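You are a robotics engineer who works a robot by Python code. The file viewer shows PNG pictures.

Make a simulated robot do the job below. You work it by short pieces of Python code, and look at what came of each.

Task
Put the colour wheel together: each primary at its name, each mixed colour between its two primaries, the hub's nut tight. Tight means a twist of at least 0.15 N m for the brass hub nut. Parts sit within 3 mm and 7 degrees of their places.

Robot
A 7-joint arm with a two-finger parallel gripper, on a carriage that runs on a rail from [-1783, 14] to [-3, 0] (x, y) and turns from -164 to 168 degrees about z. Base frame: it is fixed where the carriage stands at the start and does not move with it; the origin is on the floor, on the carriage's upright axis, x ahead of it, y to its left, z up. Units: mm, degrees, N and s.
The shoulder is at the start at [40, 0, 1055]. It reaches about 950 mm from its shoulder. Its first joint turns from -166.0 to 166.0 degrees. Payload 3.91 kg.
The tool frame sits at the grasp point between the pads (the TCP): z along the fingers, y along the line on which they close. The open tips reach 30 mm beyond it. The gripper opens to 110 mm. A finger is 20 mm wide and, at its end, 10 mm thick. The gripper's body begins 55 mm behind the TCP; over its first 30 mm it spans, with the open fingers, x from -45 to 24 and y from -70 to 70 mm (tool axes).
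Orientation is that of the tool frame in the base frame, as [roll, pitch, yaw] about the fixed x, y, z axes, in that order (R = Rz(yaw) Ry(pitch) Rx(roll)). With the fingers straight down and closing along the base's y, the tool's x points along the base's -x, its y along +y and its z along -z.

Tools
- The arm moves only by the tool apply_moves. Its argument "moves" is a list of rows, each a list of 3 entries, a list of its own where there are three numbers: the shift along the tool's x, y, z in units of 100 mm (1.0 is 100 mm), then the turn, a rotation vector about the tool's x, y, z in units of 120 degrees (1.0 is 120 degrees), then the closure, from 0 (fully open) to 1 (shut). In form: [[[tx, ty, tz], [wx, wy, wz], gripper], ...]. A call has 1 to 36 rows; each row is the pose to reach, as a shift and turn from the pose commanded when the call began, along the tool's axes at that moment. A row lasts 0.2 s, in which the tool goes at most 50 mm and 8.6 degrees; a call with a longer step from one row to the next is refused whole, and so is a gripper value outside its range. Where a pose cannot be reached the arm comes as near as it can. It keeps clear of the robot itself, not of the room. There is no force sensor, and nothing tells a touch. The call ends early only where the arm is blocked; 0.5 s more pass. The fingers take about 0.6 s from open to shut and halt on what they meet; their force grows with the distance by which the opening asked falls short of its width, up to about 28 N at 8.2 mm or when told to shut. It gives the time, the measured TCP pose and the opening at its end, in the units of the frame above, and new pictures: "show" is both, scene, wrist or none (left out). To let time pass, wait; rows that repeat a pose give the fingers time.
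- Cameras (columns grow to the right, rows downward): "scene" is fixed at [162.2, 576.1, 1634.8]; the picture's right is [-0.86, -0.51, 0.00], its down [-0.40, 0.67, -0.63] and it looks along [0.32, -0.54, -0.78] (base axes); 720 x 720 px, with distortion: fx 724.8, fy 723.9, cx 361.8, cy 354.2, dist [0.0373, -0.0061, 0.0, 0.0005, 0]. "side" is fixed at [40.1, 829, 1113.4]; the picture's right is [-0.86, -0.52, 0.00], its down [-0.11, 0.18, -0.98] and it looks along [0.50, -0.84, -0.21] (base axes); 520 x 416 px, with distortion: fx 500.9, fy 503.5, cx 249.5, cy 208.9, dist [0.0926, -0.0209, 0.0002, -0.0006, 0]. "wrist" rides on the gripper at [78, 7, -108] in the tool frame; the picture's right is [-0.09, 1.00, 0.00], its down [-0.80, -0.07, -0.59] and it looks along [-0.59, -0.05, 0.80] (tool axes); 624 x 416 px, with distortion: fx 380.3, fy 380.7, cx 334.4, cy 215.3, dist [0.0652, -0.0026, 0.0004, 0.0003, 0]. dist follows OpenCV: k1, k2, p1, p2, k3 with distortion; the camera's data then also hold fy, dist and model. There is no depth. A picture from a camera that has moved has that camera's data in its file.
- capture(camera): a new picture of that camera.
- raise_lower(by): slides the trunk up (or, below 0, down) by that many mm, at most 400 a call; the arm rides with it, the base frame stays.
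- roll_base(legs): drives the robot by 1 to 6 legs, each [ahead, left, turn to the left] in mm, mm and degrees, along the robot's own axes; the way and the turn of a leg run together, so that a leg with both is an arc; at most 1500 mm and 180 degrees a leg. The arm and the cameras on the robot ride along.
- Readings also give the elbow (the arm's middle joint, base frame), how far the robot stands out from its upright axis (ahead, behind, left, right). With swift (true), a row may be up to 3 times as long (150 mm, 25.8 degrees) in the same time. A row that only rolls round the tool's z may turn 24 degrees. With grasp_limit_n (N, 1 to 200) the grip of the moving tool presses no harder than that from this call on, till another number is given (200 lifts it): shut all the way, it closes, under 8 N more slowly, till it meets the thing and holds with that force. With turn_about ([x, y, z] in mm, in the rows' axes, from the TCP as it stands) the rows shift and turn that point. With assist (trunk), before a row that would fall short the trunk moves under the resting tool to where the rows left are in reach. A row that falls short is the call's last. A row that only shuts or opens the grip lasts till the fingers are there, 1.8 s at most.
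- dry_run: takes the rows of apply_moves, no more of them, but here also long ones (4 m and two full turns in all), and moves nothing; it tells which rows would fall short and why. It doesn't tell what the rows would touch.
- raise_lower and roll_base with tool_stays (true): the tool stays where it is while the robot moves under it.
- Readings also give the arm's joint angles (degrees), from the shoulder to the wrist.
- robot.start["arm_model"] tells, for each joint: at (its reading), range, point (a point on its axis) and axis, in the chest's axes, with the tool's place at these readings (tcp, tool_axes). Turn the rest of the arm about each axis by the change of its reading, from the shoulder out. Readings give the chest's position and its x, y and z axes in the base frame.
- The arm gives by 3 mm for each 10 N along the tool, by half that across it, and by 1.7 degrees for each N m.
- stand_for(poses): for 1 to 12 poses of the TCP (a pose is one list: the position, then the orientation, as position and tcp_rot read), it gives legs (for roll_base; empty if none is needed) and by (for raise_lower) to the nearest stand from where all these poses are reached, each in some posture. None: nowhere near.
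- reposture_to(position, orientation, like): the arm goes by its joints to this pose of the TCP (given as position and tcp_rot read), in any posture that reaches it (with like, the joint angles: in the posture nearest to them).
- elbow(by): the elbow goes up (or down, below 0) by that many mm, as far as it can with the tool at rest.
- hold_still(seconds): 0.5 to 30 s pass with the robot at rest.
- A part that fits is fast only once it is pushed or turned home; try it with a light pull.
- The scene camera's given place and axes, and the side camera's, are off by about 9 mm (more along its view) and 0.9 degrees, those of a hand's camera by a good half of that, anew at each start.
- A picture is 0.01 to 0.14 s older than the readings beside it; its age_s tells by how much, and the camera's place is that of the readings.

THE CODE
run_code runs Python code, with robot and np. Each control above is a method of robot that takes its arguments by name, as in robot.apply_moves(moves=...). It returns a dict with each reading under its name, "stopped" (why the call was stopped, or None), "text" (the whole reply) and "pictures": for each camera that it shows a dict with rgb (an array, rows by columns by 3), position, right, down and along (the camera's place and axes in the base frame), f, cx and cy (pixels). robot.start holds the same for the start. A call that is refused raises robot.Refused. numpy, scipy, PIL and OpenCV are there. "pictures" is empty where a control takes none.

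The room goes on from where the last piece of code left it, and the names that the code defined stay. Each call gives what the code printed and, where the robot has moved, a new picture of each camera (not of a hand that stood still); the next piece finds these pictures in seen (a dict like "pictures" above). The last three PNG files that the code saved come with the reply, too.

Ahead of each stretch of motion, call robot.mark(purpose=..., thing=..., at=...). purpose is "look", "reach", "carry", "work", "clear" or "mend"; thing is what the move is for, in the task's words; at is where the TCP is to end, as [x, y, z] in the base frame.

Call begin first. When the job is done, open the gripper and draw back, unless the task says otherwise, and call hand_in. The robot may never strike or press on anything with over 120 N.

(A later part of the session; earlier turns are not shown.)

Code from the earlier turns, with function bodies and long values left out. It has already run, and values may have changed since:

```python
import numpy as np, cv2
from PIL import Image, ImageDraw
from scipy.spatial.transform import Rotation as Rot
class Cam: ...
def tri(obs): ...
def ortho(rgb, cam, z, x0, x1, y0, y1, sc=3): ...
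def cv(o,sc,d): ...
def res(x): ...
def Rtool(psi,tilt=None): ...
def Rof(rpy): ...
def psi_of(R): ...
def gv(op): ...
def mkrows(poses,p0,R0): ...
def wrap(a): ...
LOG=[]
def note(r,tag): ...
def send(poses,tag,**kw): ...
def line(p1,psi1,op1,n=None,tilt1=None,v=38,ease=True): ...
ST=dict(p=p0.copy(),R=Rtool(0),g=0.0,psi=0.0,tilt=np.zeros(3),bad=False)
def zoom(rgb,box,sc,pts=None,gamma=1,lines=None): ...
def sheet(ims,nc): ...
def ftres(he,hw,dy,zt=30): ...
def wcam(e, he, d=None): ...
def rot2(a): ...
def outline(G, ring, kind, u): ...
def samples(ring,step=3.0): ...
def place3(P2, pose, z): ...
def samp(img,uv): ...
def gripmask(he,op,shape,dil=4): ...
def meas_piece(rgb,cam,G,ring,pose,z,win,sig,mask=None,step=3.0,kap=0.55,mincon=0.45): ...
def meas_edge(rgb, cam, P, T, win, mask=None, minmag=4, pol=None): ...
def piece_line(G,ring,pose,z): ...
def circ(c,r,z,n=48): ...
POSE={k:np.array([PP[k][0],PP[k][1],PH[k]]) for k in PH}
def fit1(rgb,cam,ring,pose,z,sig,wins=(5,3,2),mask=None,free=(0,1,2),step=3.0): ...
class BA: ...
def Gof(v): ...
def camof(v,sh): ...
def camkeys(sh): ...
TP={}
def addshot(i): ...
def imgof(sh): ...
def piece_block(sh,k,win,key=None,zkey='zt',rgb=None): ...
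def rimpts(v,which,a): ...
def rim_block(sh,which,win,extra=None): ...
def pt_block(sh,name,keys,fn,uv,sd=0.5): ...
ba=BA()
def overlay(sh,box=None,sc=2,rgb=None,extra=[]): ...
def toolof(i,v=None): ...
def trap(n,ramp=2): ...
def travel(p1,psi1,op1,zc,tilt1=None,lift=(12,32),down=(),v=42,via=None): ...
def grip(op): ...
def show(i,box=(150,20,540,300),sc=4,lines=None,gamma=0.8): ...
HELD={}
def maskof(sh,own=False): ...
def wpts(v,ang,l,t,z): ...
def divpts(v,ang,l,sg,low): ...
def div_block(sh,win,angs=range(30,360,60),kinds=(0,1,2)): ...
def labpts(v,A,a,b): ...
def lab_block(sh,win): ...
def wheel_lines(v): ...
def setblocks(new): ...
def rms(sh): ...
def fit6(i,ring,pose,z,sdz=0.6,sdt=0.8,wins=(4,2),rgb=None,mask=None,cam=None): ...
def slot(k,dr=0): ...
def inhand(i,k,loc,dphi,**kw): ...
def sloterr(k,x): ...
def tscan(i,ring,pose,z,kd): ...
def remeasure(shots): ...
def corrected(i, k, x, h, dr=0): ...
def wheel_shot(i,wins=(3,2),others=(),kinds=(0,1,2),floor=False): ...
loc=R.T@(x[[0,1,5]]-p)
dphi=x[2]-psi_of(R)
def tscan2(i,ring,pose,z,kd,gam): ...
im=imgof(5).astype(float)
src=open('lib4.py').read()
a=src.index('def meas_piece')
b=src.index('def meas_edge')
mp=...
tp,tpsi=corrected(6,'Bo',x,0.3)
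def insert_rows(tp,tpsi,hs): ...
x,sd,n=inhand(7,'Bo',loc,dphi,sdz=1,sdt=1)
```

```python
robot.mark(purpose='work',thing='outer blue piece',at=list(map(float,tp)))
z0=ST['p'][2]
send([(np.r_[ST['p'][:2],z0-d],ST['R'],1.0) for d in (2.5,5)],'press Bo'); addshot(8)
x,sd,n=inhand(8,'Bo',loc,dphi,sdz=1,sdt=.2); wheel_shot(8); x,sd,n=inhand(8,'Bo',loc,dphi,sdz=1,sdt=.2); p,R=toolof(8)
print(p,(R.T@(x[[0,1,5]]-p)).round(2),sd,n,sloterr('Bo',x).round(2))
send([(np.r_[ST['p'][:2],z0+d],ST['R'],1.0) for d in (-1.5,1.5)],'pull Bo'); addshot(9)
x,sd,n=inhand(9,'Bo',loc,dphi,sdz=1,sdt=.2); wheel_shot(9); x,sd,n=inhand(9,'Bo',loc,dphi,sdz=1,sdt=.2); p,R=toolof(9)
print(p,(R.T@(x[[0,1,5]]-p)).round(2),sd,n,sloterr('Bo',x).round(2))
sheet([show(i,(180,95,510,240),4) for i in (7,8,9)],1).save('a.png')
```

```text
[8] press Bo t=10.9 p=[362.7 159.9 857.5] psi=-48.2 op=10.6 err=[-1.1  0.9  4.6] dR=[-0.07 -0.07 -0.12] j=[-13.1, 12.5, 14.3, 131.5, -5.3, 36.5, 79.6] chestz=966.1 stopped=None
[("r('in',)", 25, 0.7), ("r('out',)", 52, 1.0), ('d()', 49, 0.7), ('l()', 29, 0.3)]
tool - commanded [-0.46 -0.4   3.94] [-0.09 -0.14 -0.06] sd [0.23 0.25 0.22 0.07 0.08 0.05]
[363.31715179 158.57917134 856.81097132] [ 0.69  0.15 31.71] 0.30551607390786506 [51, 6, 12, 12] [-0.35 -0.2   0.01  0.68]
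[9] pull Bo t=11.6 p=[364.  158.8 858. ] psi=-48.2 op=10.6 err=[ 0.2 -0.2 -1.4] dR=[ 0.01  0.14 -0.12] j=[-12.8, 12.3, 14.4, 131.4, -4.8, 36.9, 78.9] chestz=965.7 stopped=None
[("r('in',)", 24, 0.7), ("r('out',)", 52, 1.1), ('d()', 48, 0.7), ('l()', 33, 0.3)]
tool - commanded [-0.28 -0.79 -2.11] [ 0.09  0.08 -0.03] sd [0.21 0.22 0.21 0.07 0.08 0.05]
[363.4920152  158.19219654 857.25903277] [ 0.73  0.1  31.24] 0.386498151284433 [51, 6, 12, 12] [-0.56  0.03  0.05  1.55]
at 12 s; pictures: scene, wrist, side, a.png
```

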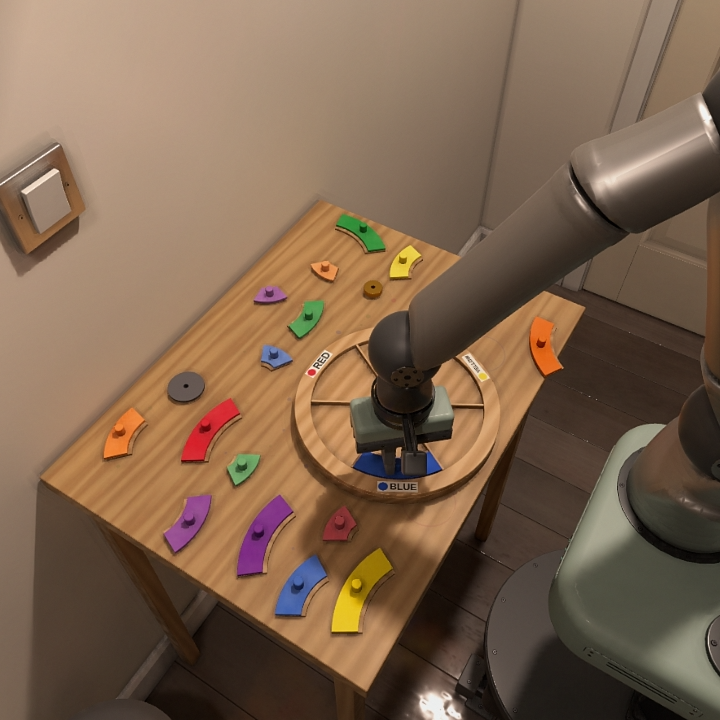

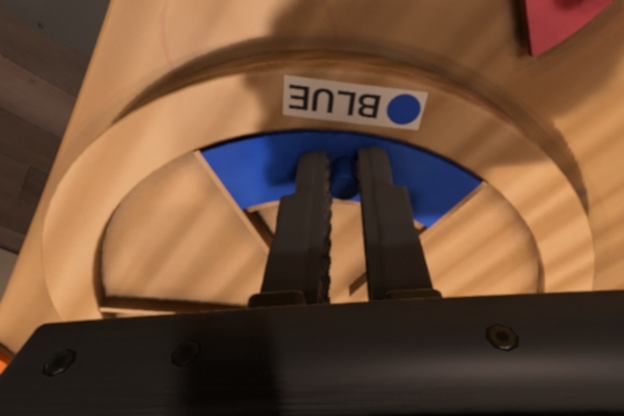

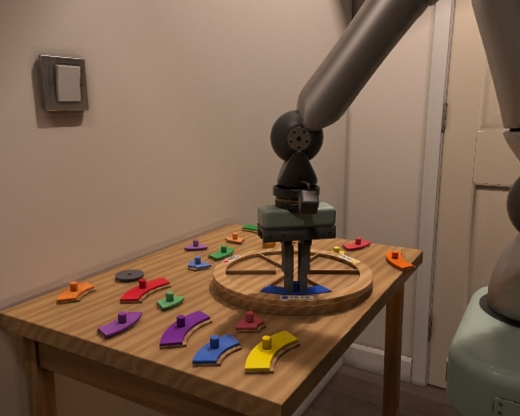

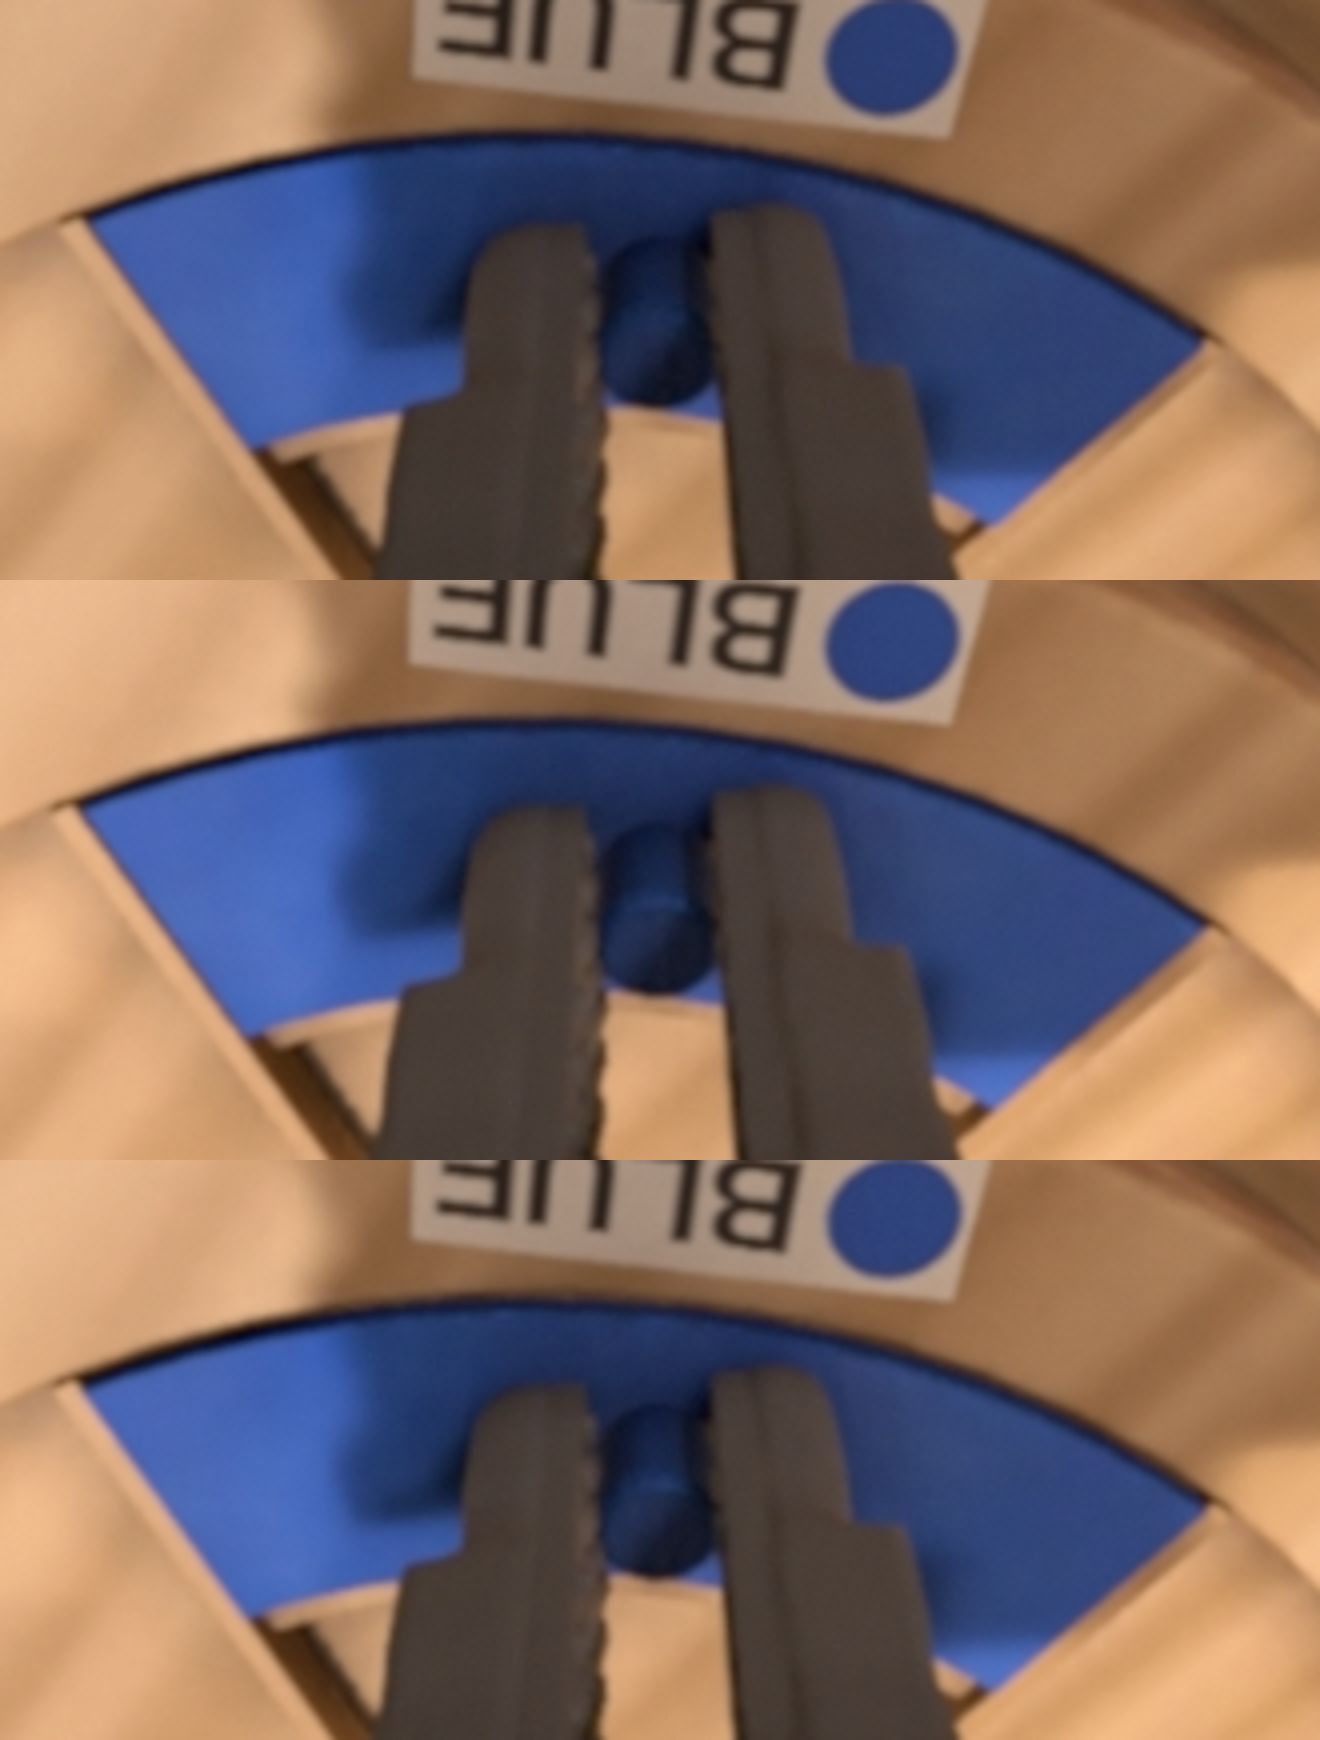

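```python
r=robot.hold_still(seconds=1.0); note(r,'rest'); addshot(10)
x,sd,n=inhand(10,'Bo',loc-[0,0,1.3],dphi,sdz=1,sdt=.2); wheel_shot(10); x,sd,n=inhand(10,'Bo',loc-[0,0,1.3],dphi,sdz=1,sdt=.2); p,R=toolof(10)
print(p,(R.T@(x[[0,1,5]]-p)).round(2),sd,n,sloterr('Bo',x).round(2))
for i in range(11): print(i,LOG[i]['tag'],(toolof(i)[0]-LOG[i]['cp']).round(2),(LOG[i]['p']-LOG[i]['cp']).round(2),(TP[i][0]-LOG[i]['cp']).round(2))
def shift(a,b,box):
    A=cv2.cvtColor(a,cv2.COLOR_RGB2GRAY).astype(np.float32); B=cv2.cvtColor(b,cv2.COLOR_RGB2GRAY).astype(np.float32)
    m=np.zeros(A.shape,np.uint8); m[box[1]:box[3],box[0]:box[2]]=1
    w=np.eye(2,3,dtype=np.float32); w[:,2]=box[:2]
    _,w=cv2.findTransformECC(A[box[1]:box[3],box[0]:box[2]],B,w,cv2.MOTION_TRANSLATION,(3,100,1e-6),None,1)
    return (w[:,2]-box[:2]).round(2)
for i in (6,7,8,9,10):
    a,b=LOG[8]['pics']['side']['rgb'],LOG[i]['pics']['side']['rgb']
    print(i,'gripper',shift(a,b,(255,195,340,228)),'piece L',shift(a,b,(258,284,282,296)),'piece R',shift(a,b,(310,284,336,296)))
```

```text
[10] rest t=12.6 p=[364.  158.8 858.2] psi=-48.2 op=10.6 err=[ 0.2 -0.2 -1.2] dR=[ 0.01  0.14 -0.12] j=[-12.8, 12.3, 14.4, 131.4, -4.8, 36.9, 78.9] chestz=966.0 stopped=None
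[("r('in',)", 24, 0.7), ("r('out',)", 52, 1.1), ('d()', 53, 0.7), ('l()', 34, 0.3)]
tool - commanded [-0.2  -0.79 -1.43] [ 0.1   0.08 -0.04] sd [0.2  0.2  0.2  0.07 0.08 0.05]
[363.57971665 158.19230603 857.94058501] [ 0.75  0.05 31.26] 0.39536032786588043 [51, 6, 12, 12] [-0.59  0.07  0.11  2.24]
0 start [-0.1   0.47 -0.45] [ 0.8  1.1 -0.7] [-0.15  0.55 -0.53]
1 trunk [ 0.02 -0.36  0.57] [-0.8 -1.   0.6] [-0.29 -0.47  0.77]
2 to Bo 1 [-0.41  1.65  0.25] [ 0.   1.3 -0.2] [-0.24  1.15  0.55]
3 hover Bo [ 0.26  0.28 -0.94] [-0.6  1.2  0.7] [ 0.06  1.46 -0.39]
4 grasp Bo [ 1.08  0.66 -0.4 ] [ 0.09  1.48 -0.76] [ 2.11  0.49 -0.52]
5 hover place Bo [-0.35 -1.   -0.37] [-0.9 -0.5  0.4] [-0.83 -1.62 -0.29]
6 low Bo [-0.42 -0.53 -0.27] [ 0.65 -0.9  -0.1 ] [-0.73 -0.58 -0.54]
7 in Bo [-0.5  -0.34  0.89] [-0.68 -0.68  0.53] [-0.5  -0.68 -0.18]
8 press Bo [-0.34 -0.34  4.02] [-1.08  0.92  4.63] [-0.69 -0.06  3.86]
9 pull Bo [-0.23 -0.76 -2.11] [ 0.22 -0.18 -1.37] [ 0.03 -0.63 -1.61]
10 rest [-0.2  -0.79 -1.43] [ 0.22 -0.18 -1.17] [ 0.11 -0.63 -1.42]
6 gripper [ 0.4  -8.29] piece L [-1.22 -4.52] piece R [ 7.21 -1.48]
7 gripper [ 0.15 -1.26] piece L [ 0.26 -0.27] piece R [-0.19 -0.05]
8 gripper [0. 0.] piece L [0. 0.] piece R [0. 0.]
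9 gripper [-0.11 -0.51] piece L [ 0.3  -0.21] piece R [ 0.1  -0.03]
10 gripper [-0.13 -0.94] piece L [ 0.3  -0.37] piece R [ 0.31 -0.11]
at 13 s; pictures: scene, wrist, side
```

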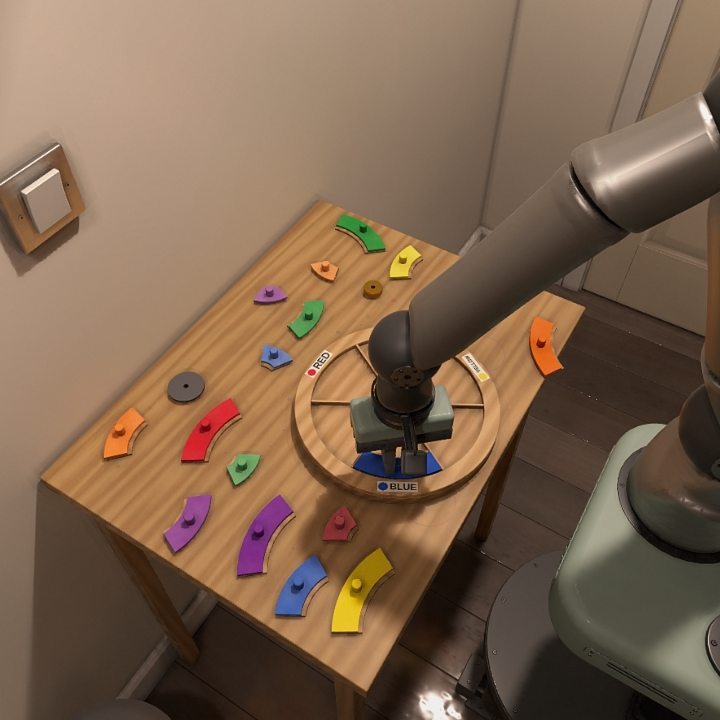

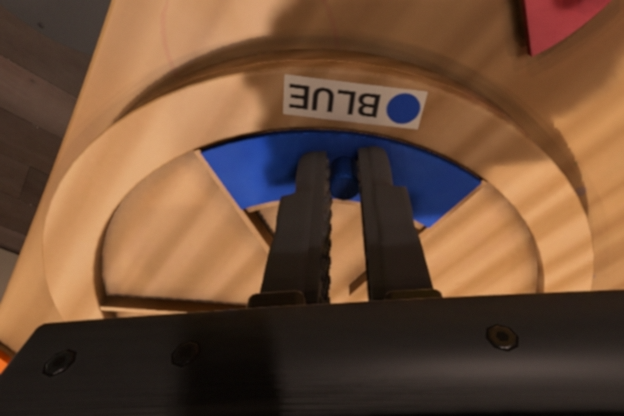

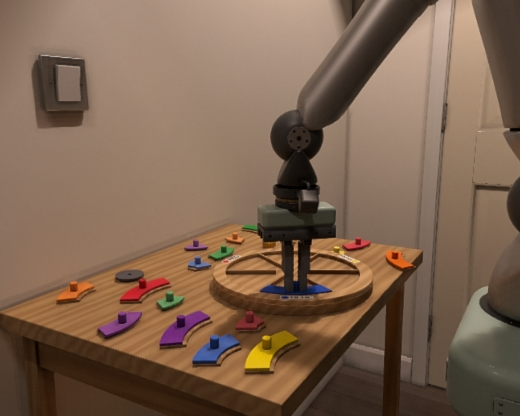

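```python
lib9=r'''
NAME={a+b:f"{rn} {cn} piece" for a,cn in dict(R='red',O='orange',Y='yellow',G='green',B='blue',P='purple').items() for b,rn in dict(o='outer',m='middle',i='inner').items()}
ONTABLE=set(POSE); PLACED=[]; CUR={}
def local_solve(i,extra=(),it=3):
    allb=ba.blocks; free={'d%d'%i,*extra}
    ba.blocks=[b for b in allb if any(k in free for k in b[1])]
    sd=dict(ba.sd); ba.solve(it,fixed=[k for k in ba.v if k not in free],verbose=False); sd.update(ba.sd); ba.sd=sd; ba.blocks=allb
def report(i):
    rms(i); p,R=toolof(i); print('tool - commanded',(p-LOG[i]['cp']).round(2),Rot.from_matrix(R@LOG[i]['cR'].T).as_rotvec(degrees=True).round(2))
def wheel_blocks(i,win):
    kinds=(0,2) if PLACED else (0,1,2)
    return [rim_block(i,w,win) for w in('in','out')]+[div_block(i,win,kinds=kinds),lab_block(i,win)]
def wheel_shot(i,wins=(3,2),extra=()):
    for win in wins:
        setblocks([piece_block(i,k,win) for k in ONTABLE]+wheel_blocks(i,win)); local_solve(i,extra)
def release_rows(op=26,down=0):
    out=[]
    if down: ST['p']=ST['p']; out.append((ST['p']-[0,0,down],ST['R'],ST['g']))
    return out
def reach(k,psi,tilt=None,release=True,down=0,zc=886,op=30,zt=32.6,via=None,dn=(22,7),off=(0,0,0)):
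    v=ba.v; R=Rtool(psi,tilt)
    tgt=np.r_[v[k][:2],v['zt'][0]+6]-R@[0,0,zt-6]+np.array(off)
    if release:
        robot.mark(purpose='clear',thing=CUR['name'],at=list(map(float,ST['p']+[0,0,20])))
        p=ST['p']-[0,0,down]
        rows=([(p,ST['R'],ST['g'])] if down else [])+[(p,ST['R'],gv(25))]
        send(rows,'let go '+CUR['k']); PLACED.append(CUR['k'])
    robot.mark(purpose='reach',thing=NAME[k],at=list(map(float,tgt)))
    ps=travel(tgt,psi,op,zc,tilt,lift=(12,26),down=dn,via=via)
    d=robot.dry_run(moves=mkrows(ps[-36:],ST['p'],ST['R']))['text']
    if 'every row' not in d: print('DRY',d); raise SystemExit
    send(ps,'grasp '+k); i=len(LOG)-1; addshot(i)
    wheel_shot(i,(5,3,2),extra=(k,)); report(i)
    p,R=toolof(i); loc=R.T@(np.r_[ba.v[k][:2],ba.v['zt']]-p)
    CUR.clear(); CUR.update(k=k,name=NAME[k],loc=loc,dphi=ba.v[k][2]-psi_of(R),gi=i)
    print('knob in tool',loc.round(2),'phi',ba.v[k][2].round(2))
    return i
def carry(dr=0,h=12,zc=897,via=None,lift=(12,32)):
    k=CUR['k']; s_=slot(k,dr); da=wrap(s_[2]-ba.v[k][2]) if 'da' not in CUR else CUR['da']
    psi=ST['psi']+da; tilt=np.r_[rot2(da)@ST['tilt'][:2],0]; R=Rtool(psi,tilt)
    loc=CUR['loc']*[1,0,1]; CUR['loc']=loc
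    tgt=np.r_[s_[:2],ba.v['rim'][2]+h]-R@loc+CUR.get('bias',np.array([0.3,0.4,0]))
    ONTABLE.discard(k)
    robot.mark(purpose='carry',thing=NAME[k],at=list(map(float,tgt-[0,0,h])))
    ps=grip(0)+travel(tgt,psi,0,zc,tilt,lift=lift,down=(14,),via=via)
    d=robot.dry_run(moves=mkrows(ps[-36:],ST['p'],ST['R']))['text']
    if 'every row' not in d: print('DRY',d); raise SystemExit
    send(ps,'hover '+k); i=len(LOG)-1; addshot(i); return measure(i)
def measure(i,sdz=.3,sdt=.2):
    k=CUR['k']
    inhand(i,k,CUR['loc'],CUR['dphi'],sdz=sdz,sdt=sdt); wheel_shot(i,(4,3,2)); report(i)
    x,sd,n=inhand(i,k,CUR['loc'],CUR['dphi'],sdz=sdz,sdt=sdt); p,R=toolof(i)
    print('in hand',(R.T@(x[[0,1,5]]-p)).round(2),'dphi',round(wrap(x[2]-psi_of(R)-CUR['dphi']),2),'tilt',x[3:5].round(2),'fit',round(sd,2),n,'| slot error r,t,deg,z',sloterr(k,x).round(2))
    CUR.update(x=x,i=i); return i
def insert(dr=0,h=-0.6):
    k=CUR['k']; i=CUR['i']; x=CUR['x']; p,R=toolof(i)
    CUR['loc']=R.T@(x[[0,1,5]]-p); CUR['dphi']=x[2]-psi_of(R)
    tp,tpsi=corrected(i,k,x,h,dr); H=ST['p'][2]-tp[2]
    send(insert_rows(tp,tpsi,(H-1.5,7,3,0)),'in '+k); i=len(LOG)-1; addshot(i); return measure(i,sdz=1)
def view(i,name='a.png',box=(100,20,590,310),sc=3):
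    v=ba.v; cam=camof(v,i); L=[]
    for P in wheel_lines(v)+HELD.get(i,[])+[rimpts(v,w,np.radians(np.arange(0,361,3.))) for w in('in','out')]+[piece_line(Gof(v),k[1],v[k],v['zt'][0]) for k in ONTABLE]:
        q=(P-cam.pos)@cam.R; ok=(q[:,2]>20)&(np.hypot(q[:,0],q[:,1])<1.3*q[:,2]); uv=cam.proj(P)
        L+=[[uv[j],uv[j+1]] for j in range(len(P)-1) if ok[j] and ok[j+1]]
    zoom(imgof(i),box,sc,lines=L,gamma=.8).save(name)
'''
open('lib9.py','w').write(lib9); exec(lib9)
ba.blocks=[b for b in ba.blocks if not(len(b[0])>1 and b[0][1] in (8,9,10))]
ONTABLE.discard('Bo'); CUR.update(k='Bo',name=NAME['Bo'])
ba.solve(2)
i=reach('Yo',5,down=1.8); view(i)
```

```text
cost 321.8 last step 0.021
[11] let go Bo t=13.3 p=[364.  157.6 858.5] psi=-48.2 op=25.9 err=[ 0.2 -1.4  0.9] dR=[ 0.15  0.13 -0.12] j=[-12.8, 12.4, 14.4, 131.5, -4.9, 36.7, 78.9] chestz=966.0 stopped=None
[12] grasp Yo t=16.1 p=[329.5 311.5 837.3] psi=5.0 op=29.9 err=[-1.5  1.5 -2.4] dR=[-0.09 -0.11 -0.  ] j=[-23.3, 23.8, 27.8, 120.7, -17.5, 39.3, 57.8] chestz=965.2 stopped=None
[("p('Bm',)", 22, 0.9), ("p('Ri',)", 13, 0.8), ("p('Yo',)", 42, 0.5), ('l()', 21, 0.5)]
tool - commanded [-0.69 -0.25 -1.42] [ 0.14 -0.17  0.  ]
knob in tool [-0.65 -0.08 31.18] phi 1.53
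at 16 s; pictures: scene, wrist, side, a.png
```

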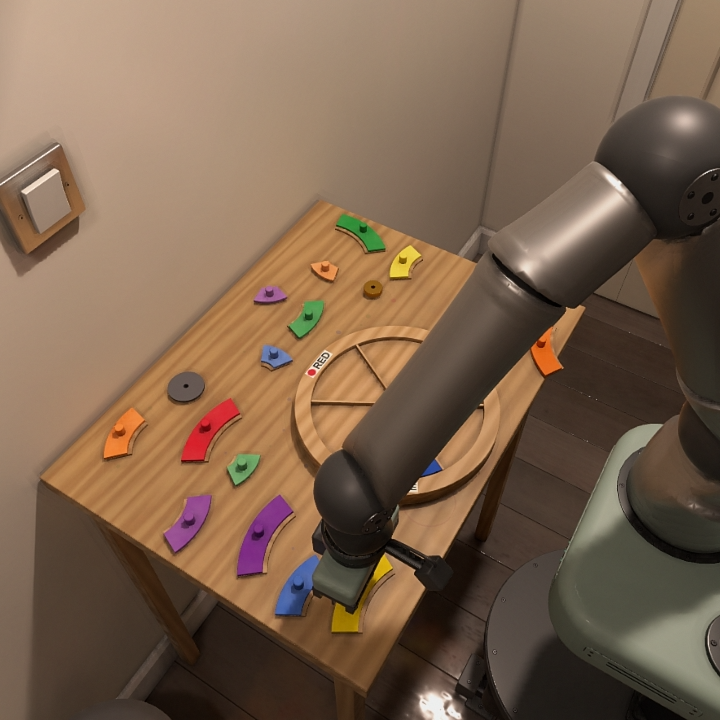

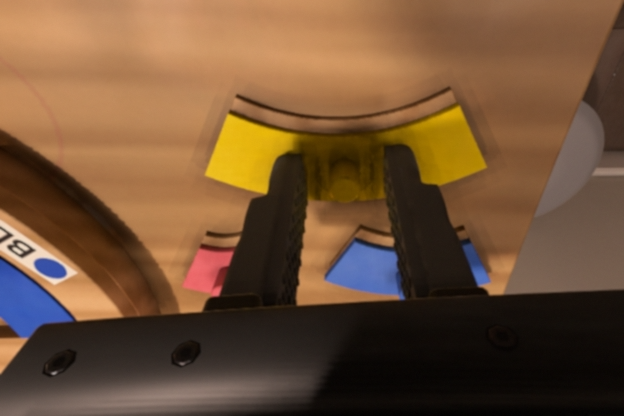

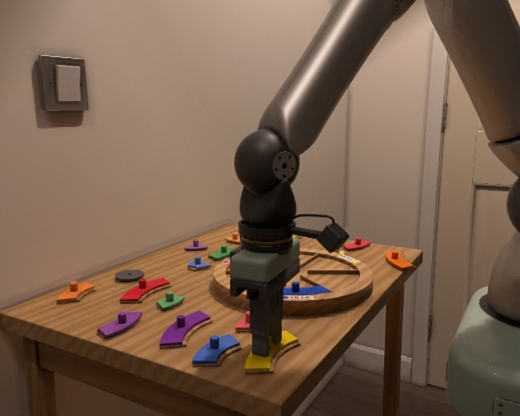

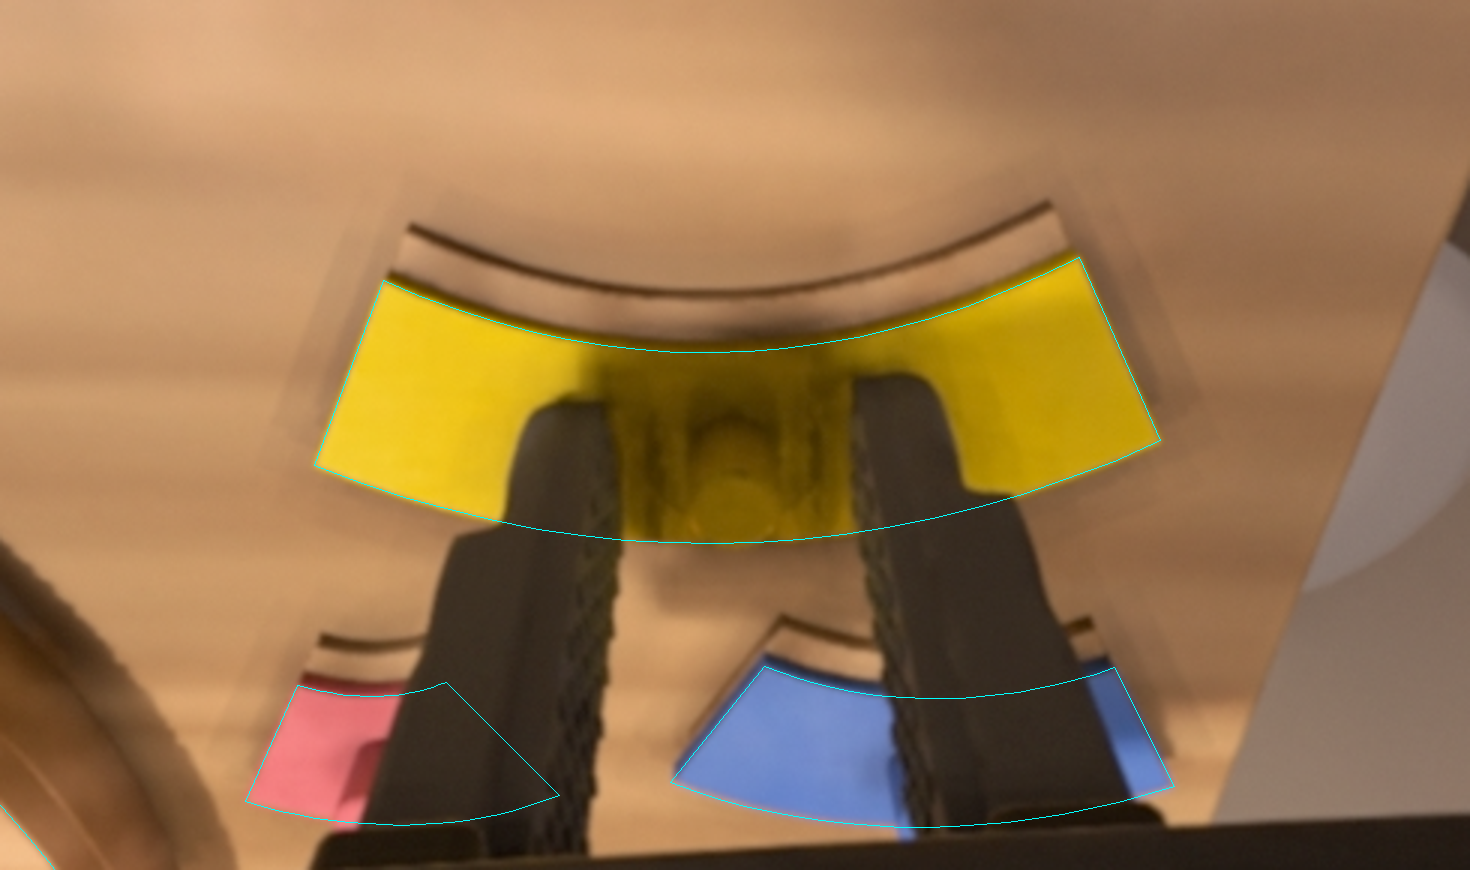

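```python
i=carry(); view(i)
```

```text
[13] hover Yo t=20.8 p=[361.9 -13.1 868.7] psi=-116.7 op=10.8 err=[-0.3  1.5  1. ] dR=[0.13 0.04 0.18] j=[2.6, 5.9, 0.3, 137.3, 0.1, 36.8, 114.3] chestz=965.2 stopped=None
[("p('Yi',)", 30, 1.1), ("r('in',)", 29, 0.8), ("r('out',)", 40, 1.2), ('d()', 29, 2.1)]
tool - commanded [-1.09  1.28 -0.45] [-0.17 -0.18  0.28]
in hand [-0.86  0.11 30.66] dphi -0.23 tilt [ 0.1  -0.32] fit 0.32 [25, 33, 12, 12] | slot error r,t,deg,z [-0.82 -1.27  0.05 12.07]
at 21 s; pictures: scene, wrist, side, a.png
```

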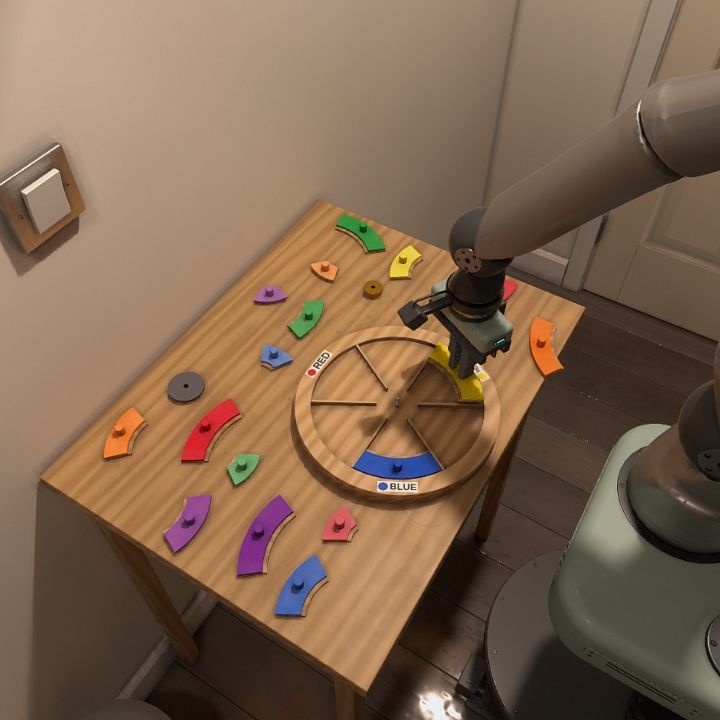

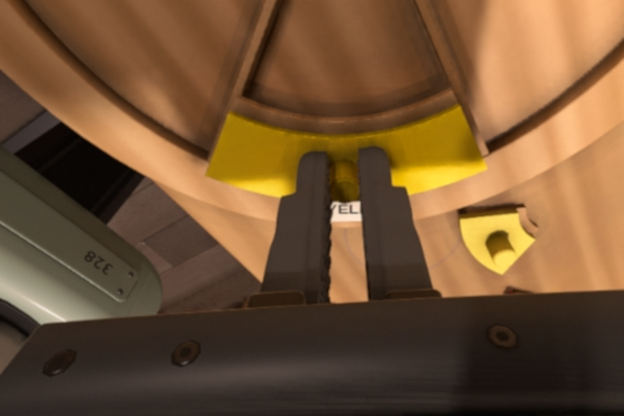

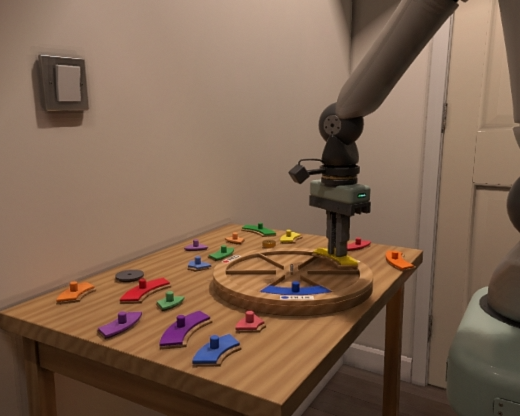

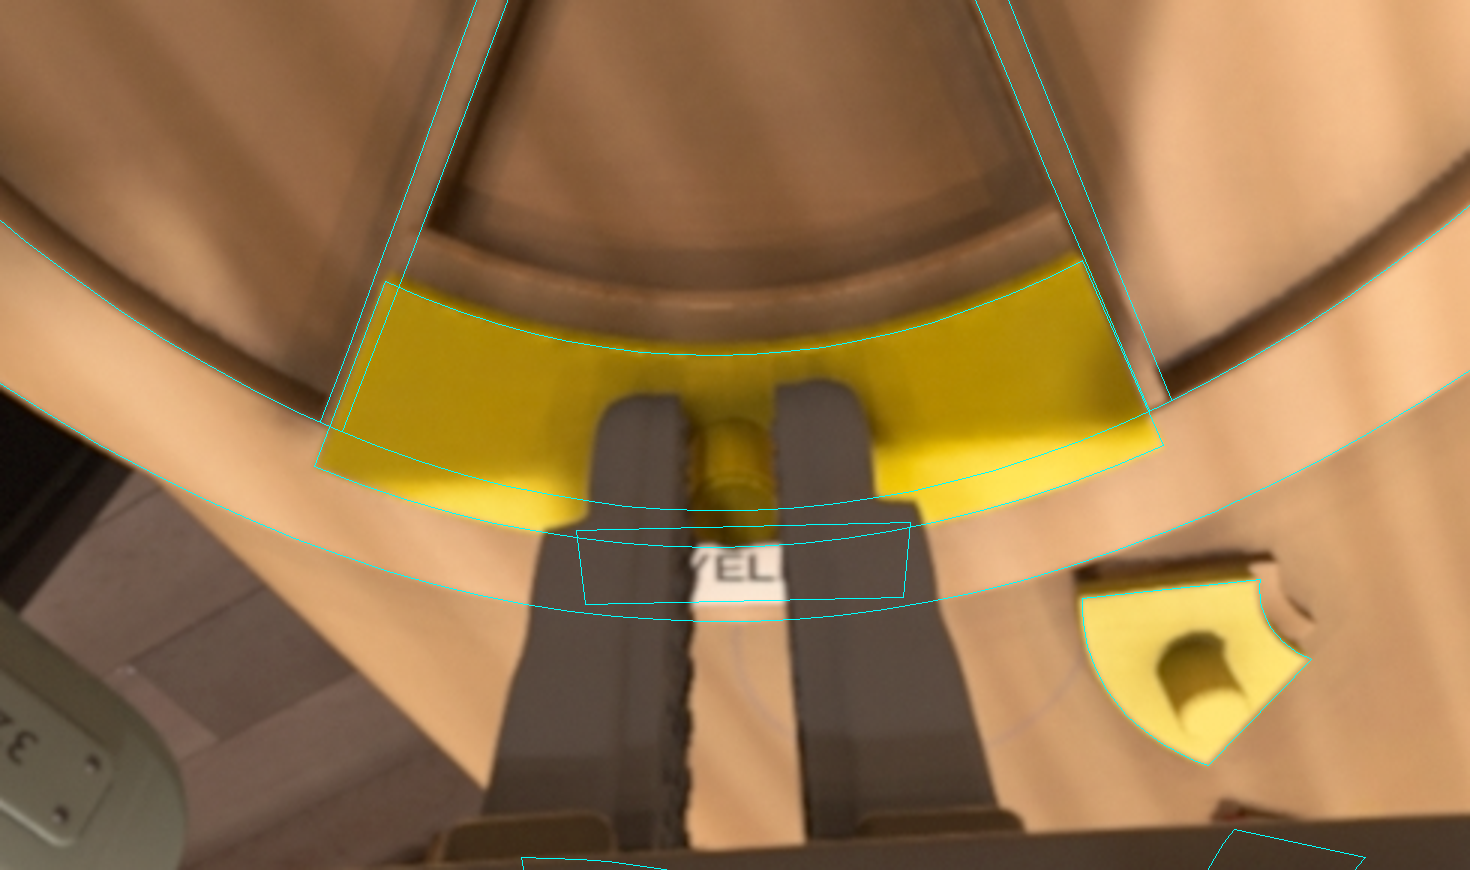

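```python
ba.solve(3); 
for k in ['he','zt','geoo','geom','geoi','wheel','rim','div']: print(k,ba.v[k].round(2))
measure(i)
cam=camof(ba.v,i)
def wheel_ortho(i,ang,l=(20,140),t=(-75,75),sc=8,z=None,gamma=.8):
    v=ba.v; cam=camof(v,i); Lg,Tg=np.meshgrid(np.arange(l[0],l[1],1/sc),np.arange(t[0],t[1],1/sc),indexing='ij')
    uv=cam.proj(wpts(v,ang,Lg,Tg,v['rim'][2] if z is None else z)).astype(np.float32)
    return (255*(cv2.remap(imgof(i),uv[...,0],uv[...,1],cv2.INTER_CUBIC)/255.)**gamma).astype(np.uint8)
ims=[]
for ang in (-150,-90):
    a=wheel_ortho(i,ang,(40,125),(-12,12),12); a=np.clip((a.astype(float)-50)*1.6,0,255).astype(np.uint8)
    for t_ in (-1.5,1.5): a[::24,int((t_+12)*12)]=(0,255,255); a[1::24,int((t_+12)*12)]=(0,255,255);a[2::24,int((t_+12)*12)]=(0,255,255)
    ims.append(Image.fromarray(a))
sheet(ims,2).save('a.png'); show(i,(180,0,520,220),4,gamma=.7).save('b.png')
```

```text
cost 343.9 last step 0.031
he [-2.33 -3.07  6.64 -0.39 -0.54  0.12]
zt [807.17]
geoo [ 86.31 115.38   2.28  30.07 101.11]
geom [56.21 85.74  1.97 30.05 71.  ]
geoi [25.76 55.27  1.63 29.95 40.56]
wheel [ 4.126e+02  7.132e+01 -3.300e-01]
rim [116.26 137.48 824.74 816.93]
div [1.56 0.24]
[("p('Yi',)", 30, 0.7), ("r('in',)", 29, 0.8), ("r('out',)", 40, 1.0), ('d()', 28, 2.1)]
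tool - commanded [-1.16  1.01 -0.39] [-0.13 -0.17  0.29]
in hand [-0.82  0.1  30.56] dphi -0.22 tilt [ 0.1  -0.22] fit 0.32 [25, 33, 12, 12] | slot error r,t,deg,z [-0.95 -1.29  0.05 11.98]
at 21 s; pictures: a.png, b.png
```

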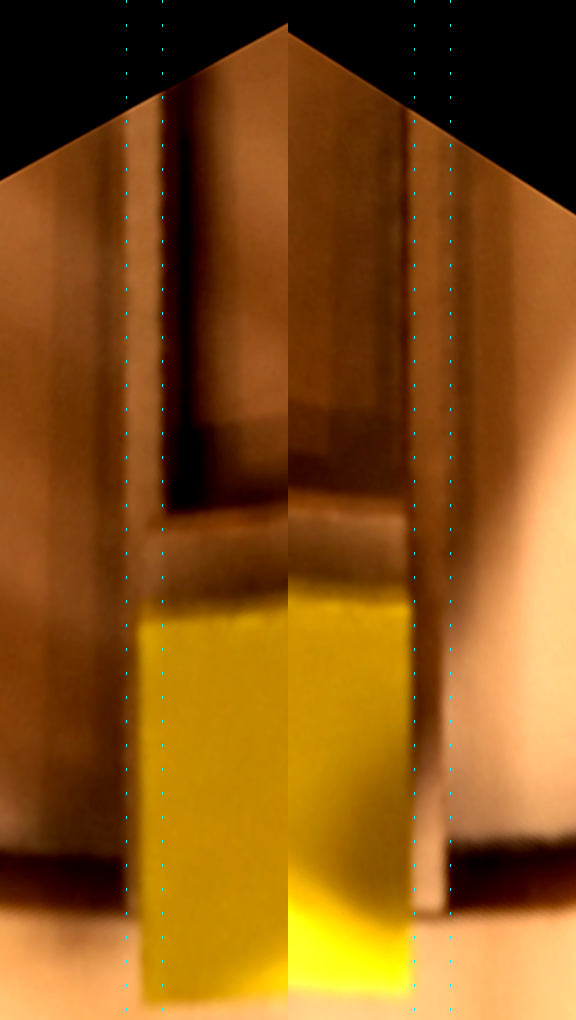

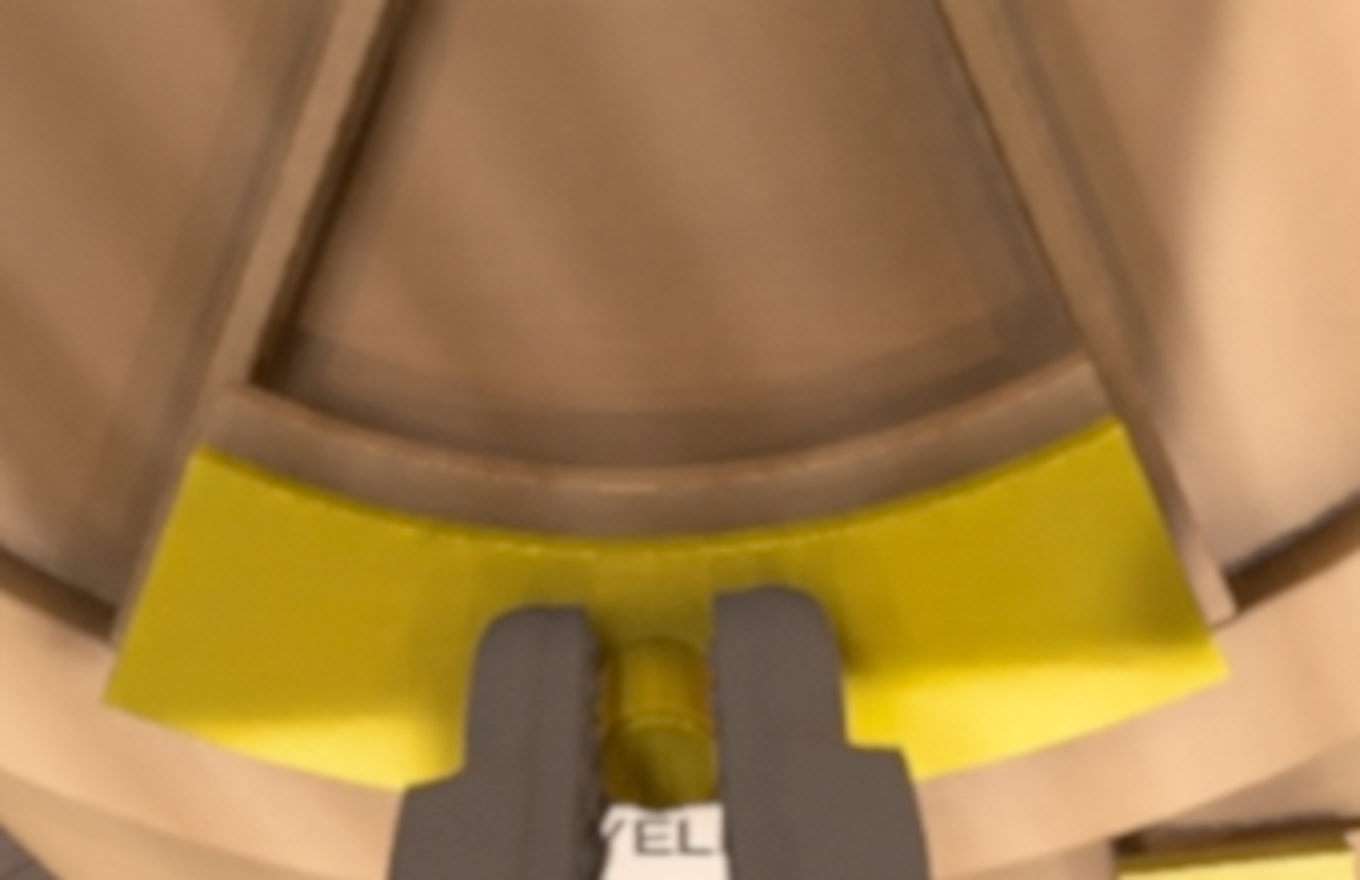

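```python
i=insert(dr=0.1,h=-0.3); show(i,(150,40,540,260),4).save('a.png')
```

```text
[14] in Yo t=22.0 p=[361.7 -15.  860.4] psi=-116.6 op=10.9 err=[-1.1  1.2  5. ] dR=[-0.   -1.34  0.32] j=[2.8, 6.6, 0.1, 138.3, 0.1, 33.9, 113.8] chestz=963.9 stopped=None
[("p('Yi',)", 30, 1.2), ("r('in',)", 27, 0.6), ("r('out',)", 37, 0.9), ('d()', 40, 1.7)]
tool - commanded [-1.08  0.4   5.34] [-0.12 -1.48  0.43]
in hand [-0.72  0.29 30.52] dphi -0.47 tilt [2.11 0.05] fit 0.43 [25, 34, 12, 12] | slot error r,t,deg,z [ 0.12  1.16 -0.33  5.48]
at 22 s; pictures: scene, wrist, side, a.png
```

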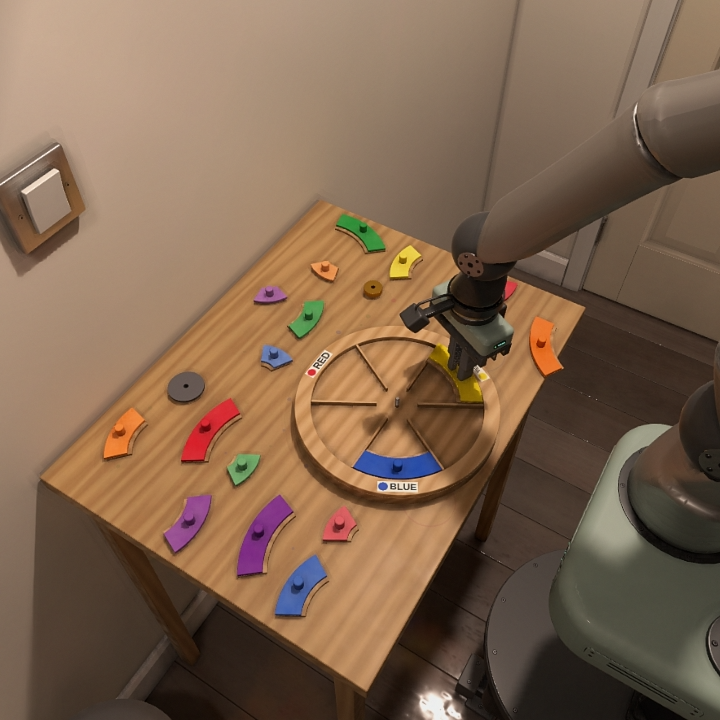

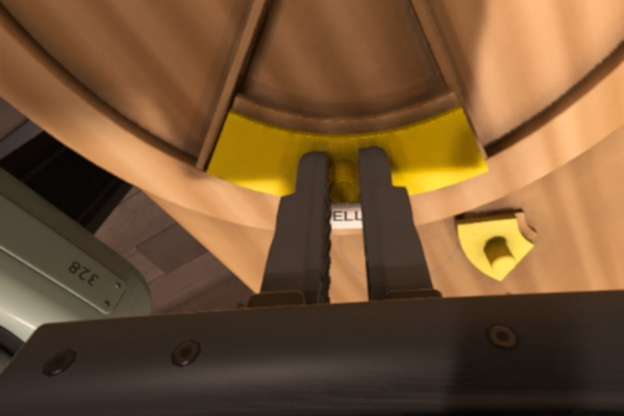

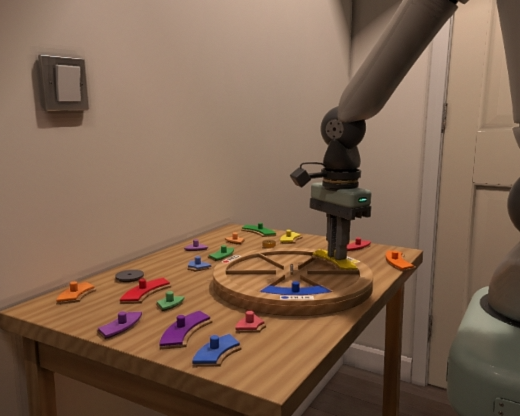

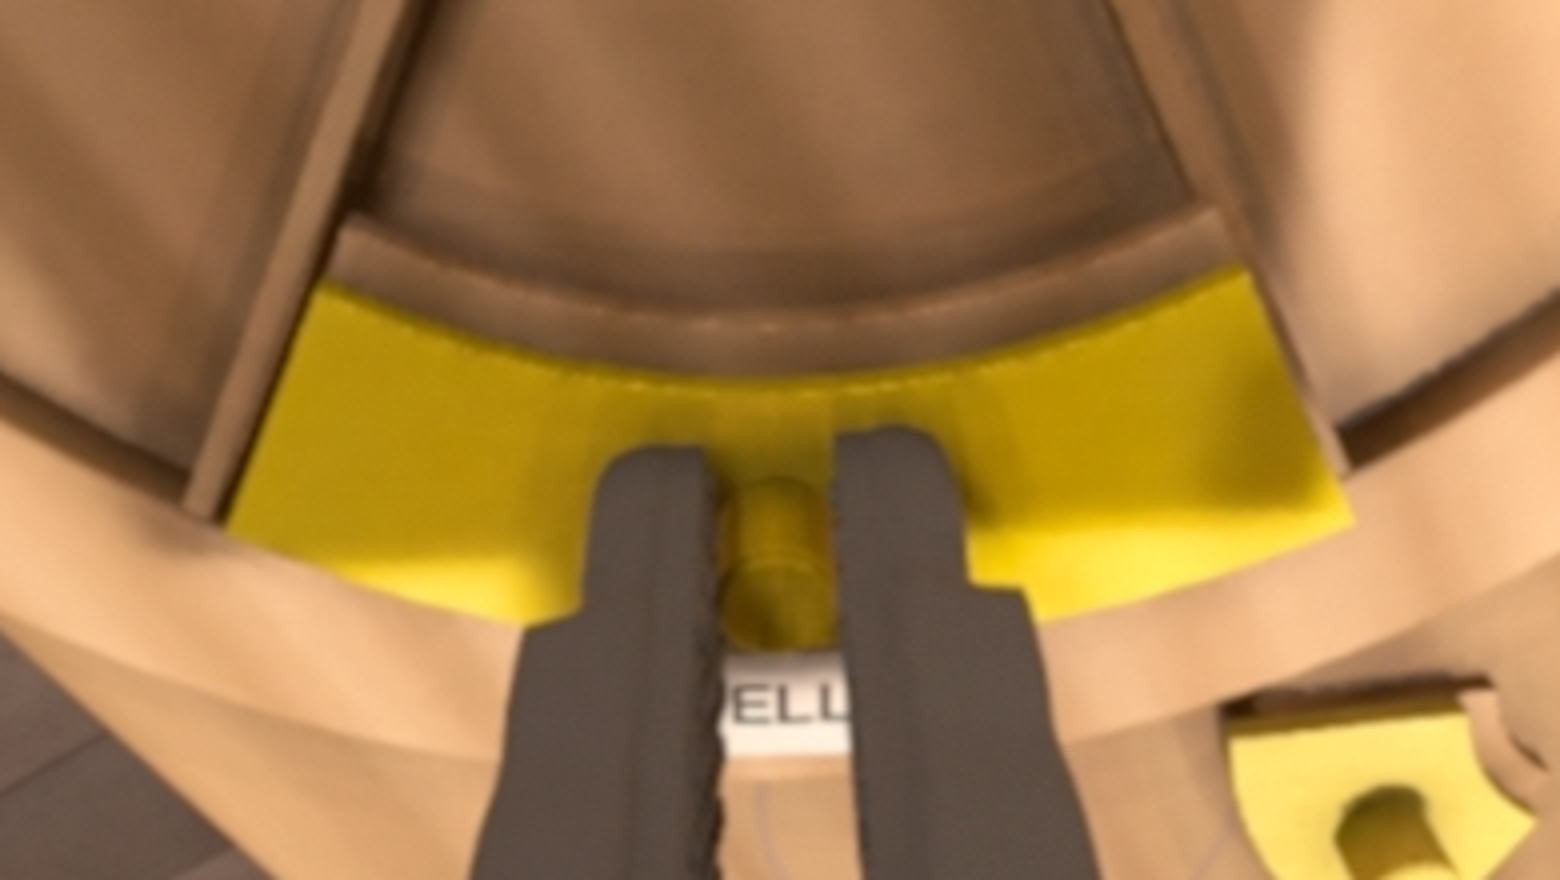

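```python
robot.mark(purpose='mend',thing=NAME['Yo'],at=list(map(float,ST['p'])))
a=np.radians(-120.3); tv=np.array([-np.sin(a),np.cos(a),0]); p=ST['p'].copy()
send([(p-0.4*tv+[0,0,4],ST['R'],1.),(p-1.2*tv+[0,0,4.5],ST['R'],1.),(p-1.2*tv+[0,0,3],ST['R'],1.),(p-1.1*tv+[0,0,0.5],ST['R'],1.)],'mend Yo'); i=len(LOG)-1; addshot(i)
measure(i,sdz=1,sdt=1); show(i,(150,40,540,260),4).save('a.png')
```

```text
[15] mend Yo t=23.0 p=[361.6 -15.1 860.3] psi=-116.6 op=10.9 err=[-0.3  0.6  4.4] dR=[-0.   -1.34  0.32] j=[2.8, 6.5, 0.0, 138.4, 0.2, 33.9, 113.7] chestz=963.8 stopped=None
[("p('Yi',)", 30, 0.8), ("r('in',)", 27, 0.6), ("r('out',)", 38, 1.0), ('d()', 38, 1.9)]
tool - commanded [-0.01 -0.09  4.77] [-0.13 -1.45  0.37]
in hand [-0.74  0.27 30.75] dphi -0.14 tilt [3.01 0.42] fit 0.35 [25, 31, 12, 12] | slot error r,t,deg,z [ 0.04  1.21 -0.05  5.17]
at 23 s; pictures: scene, wrist, side, a.png
```

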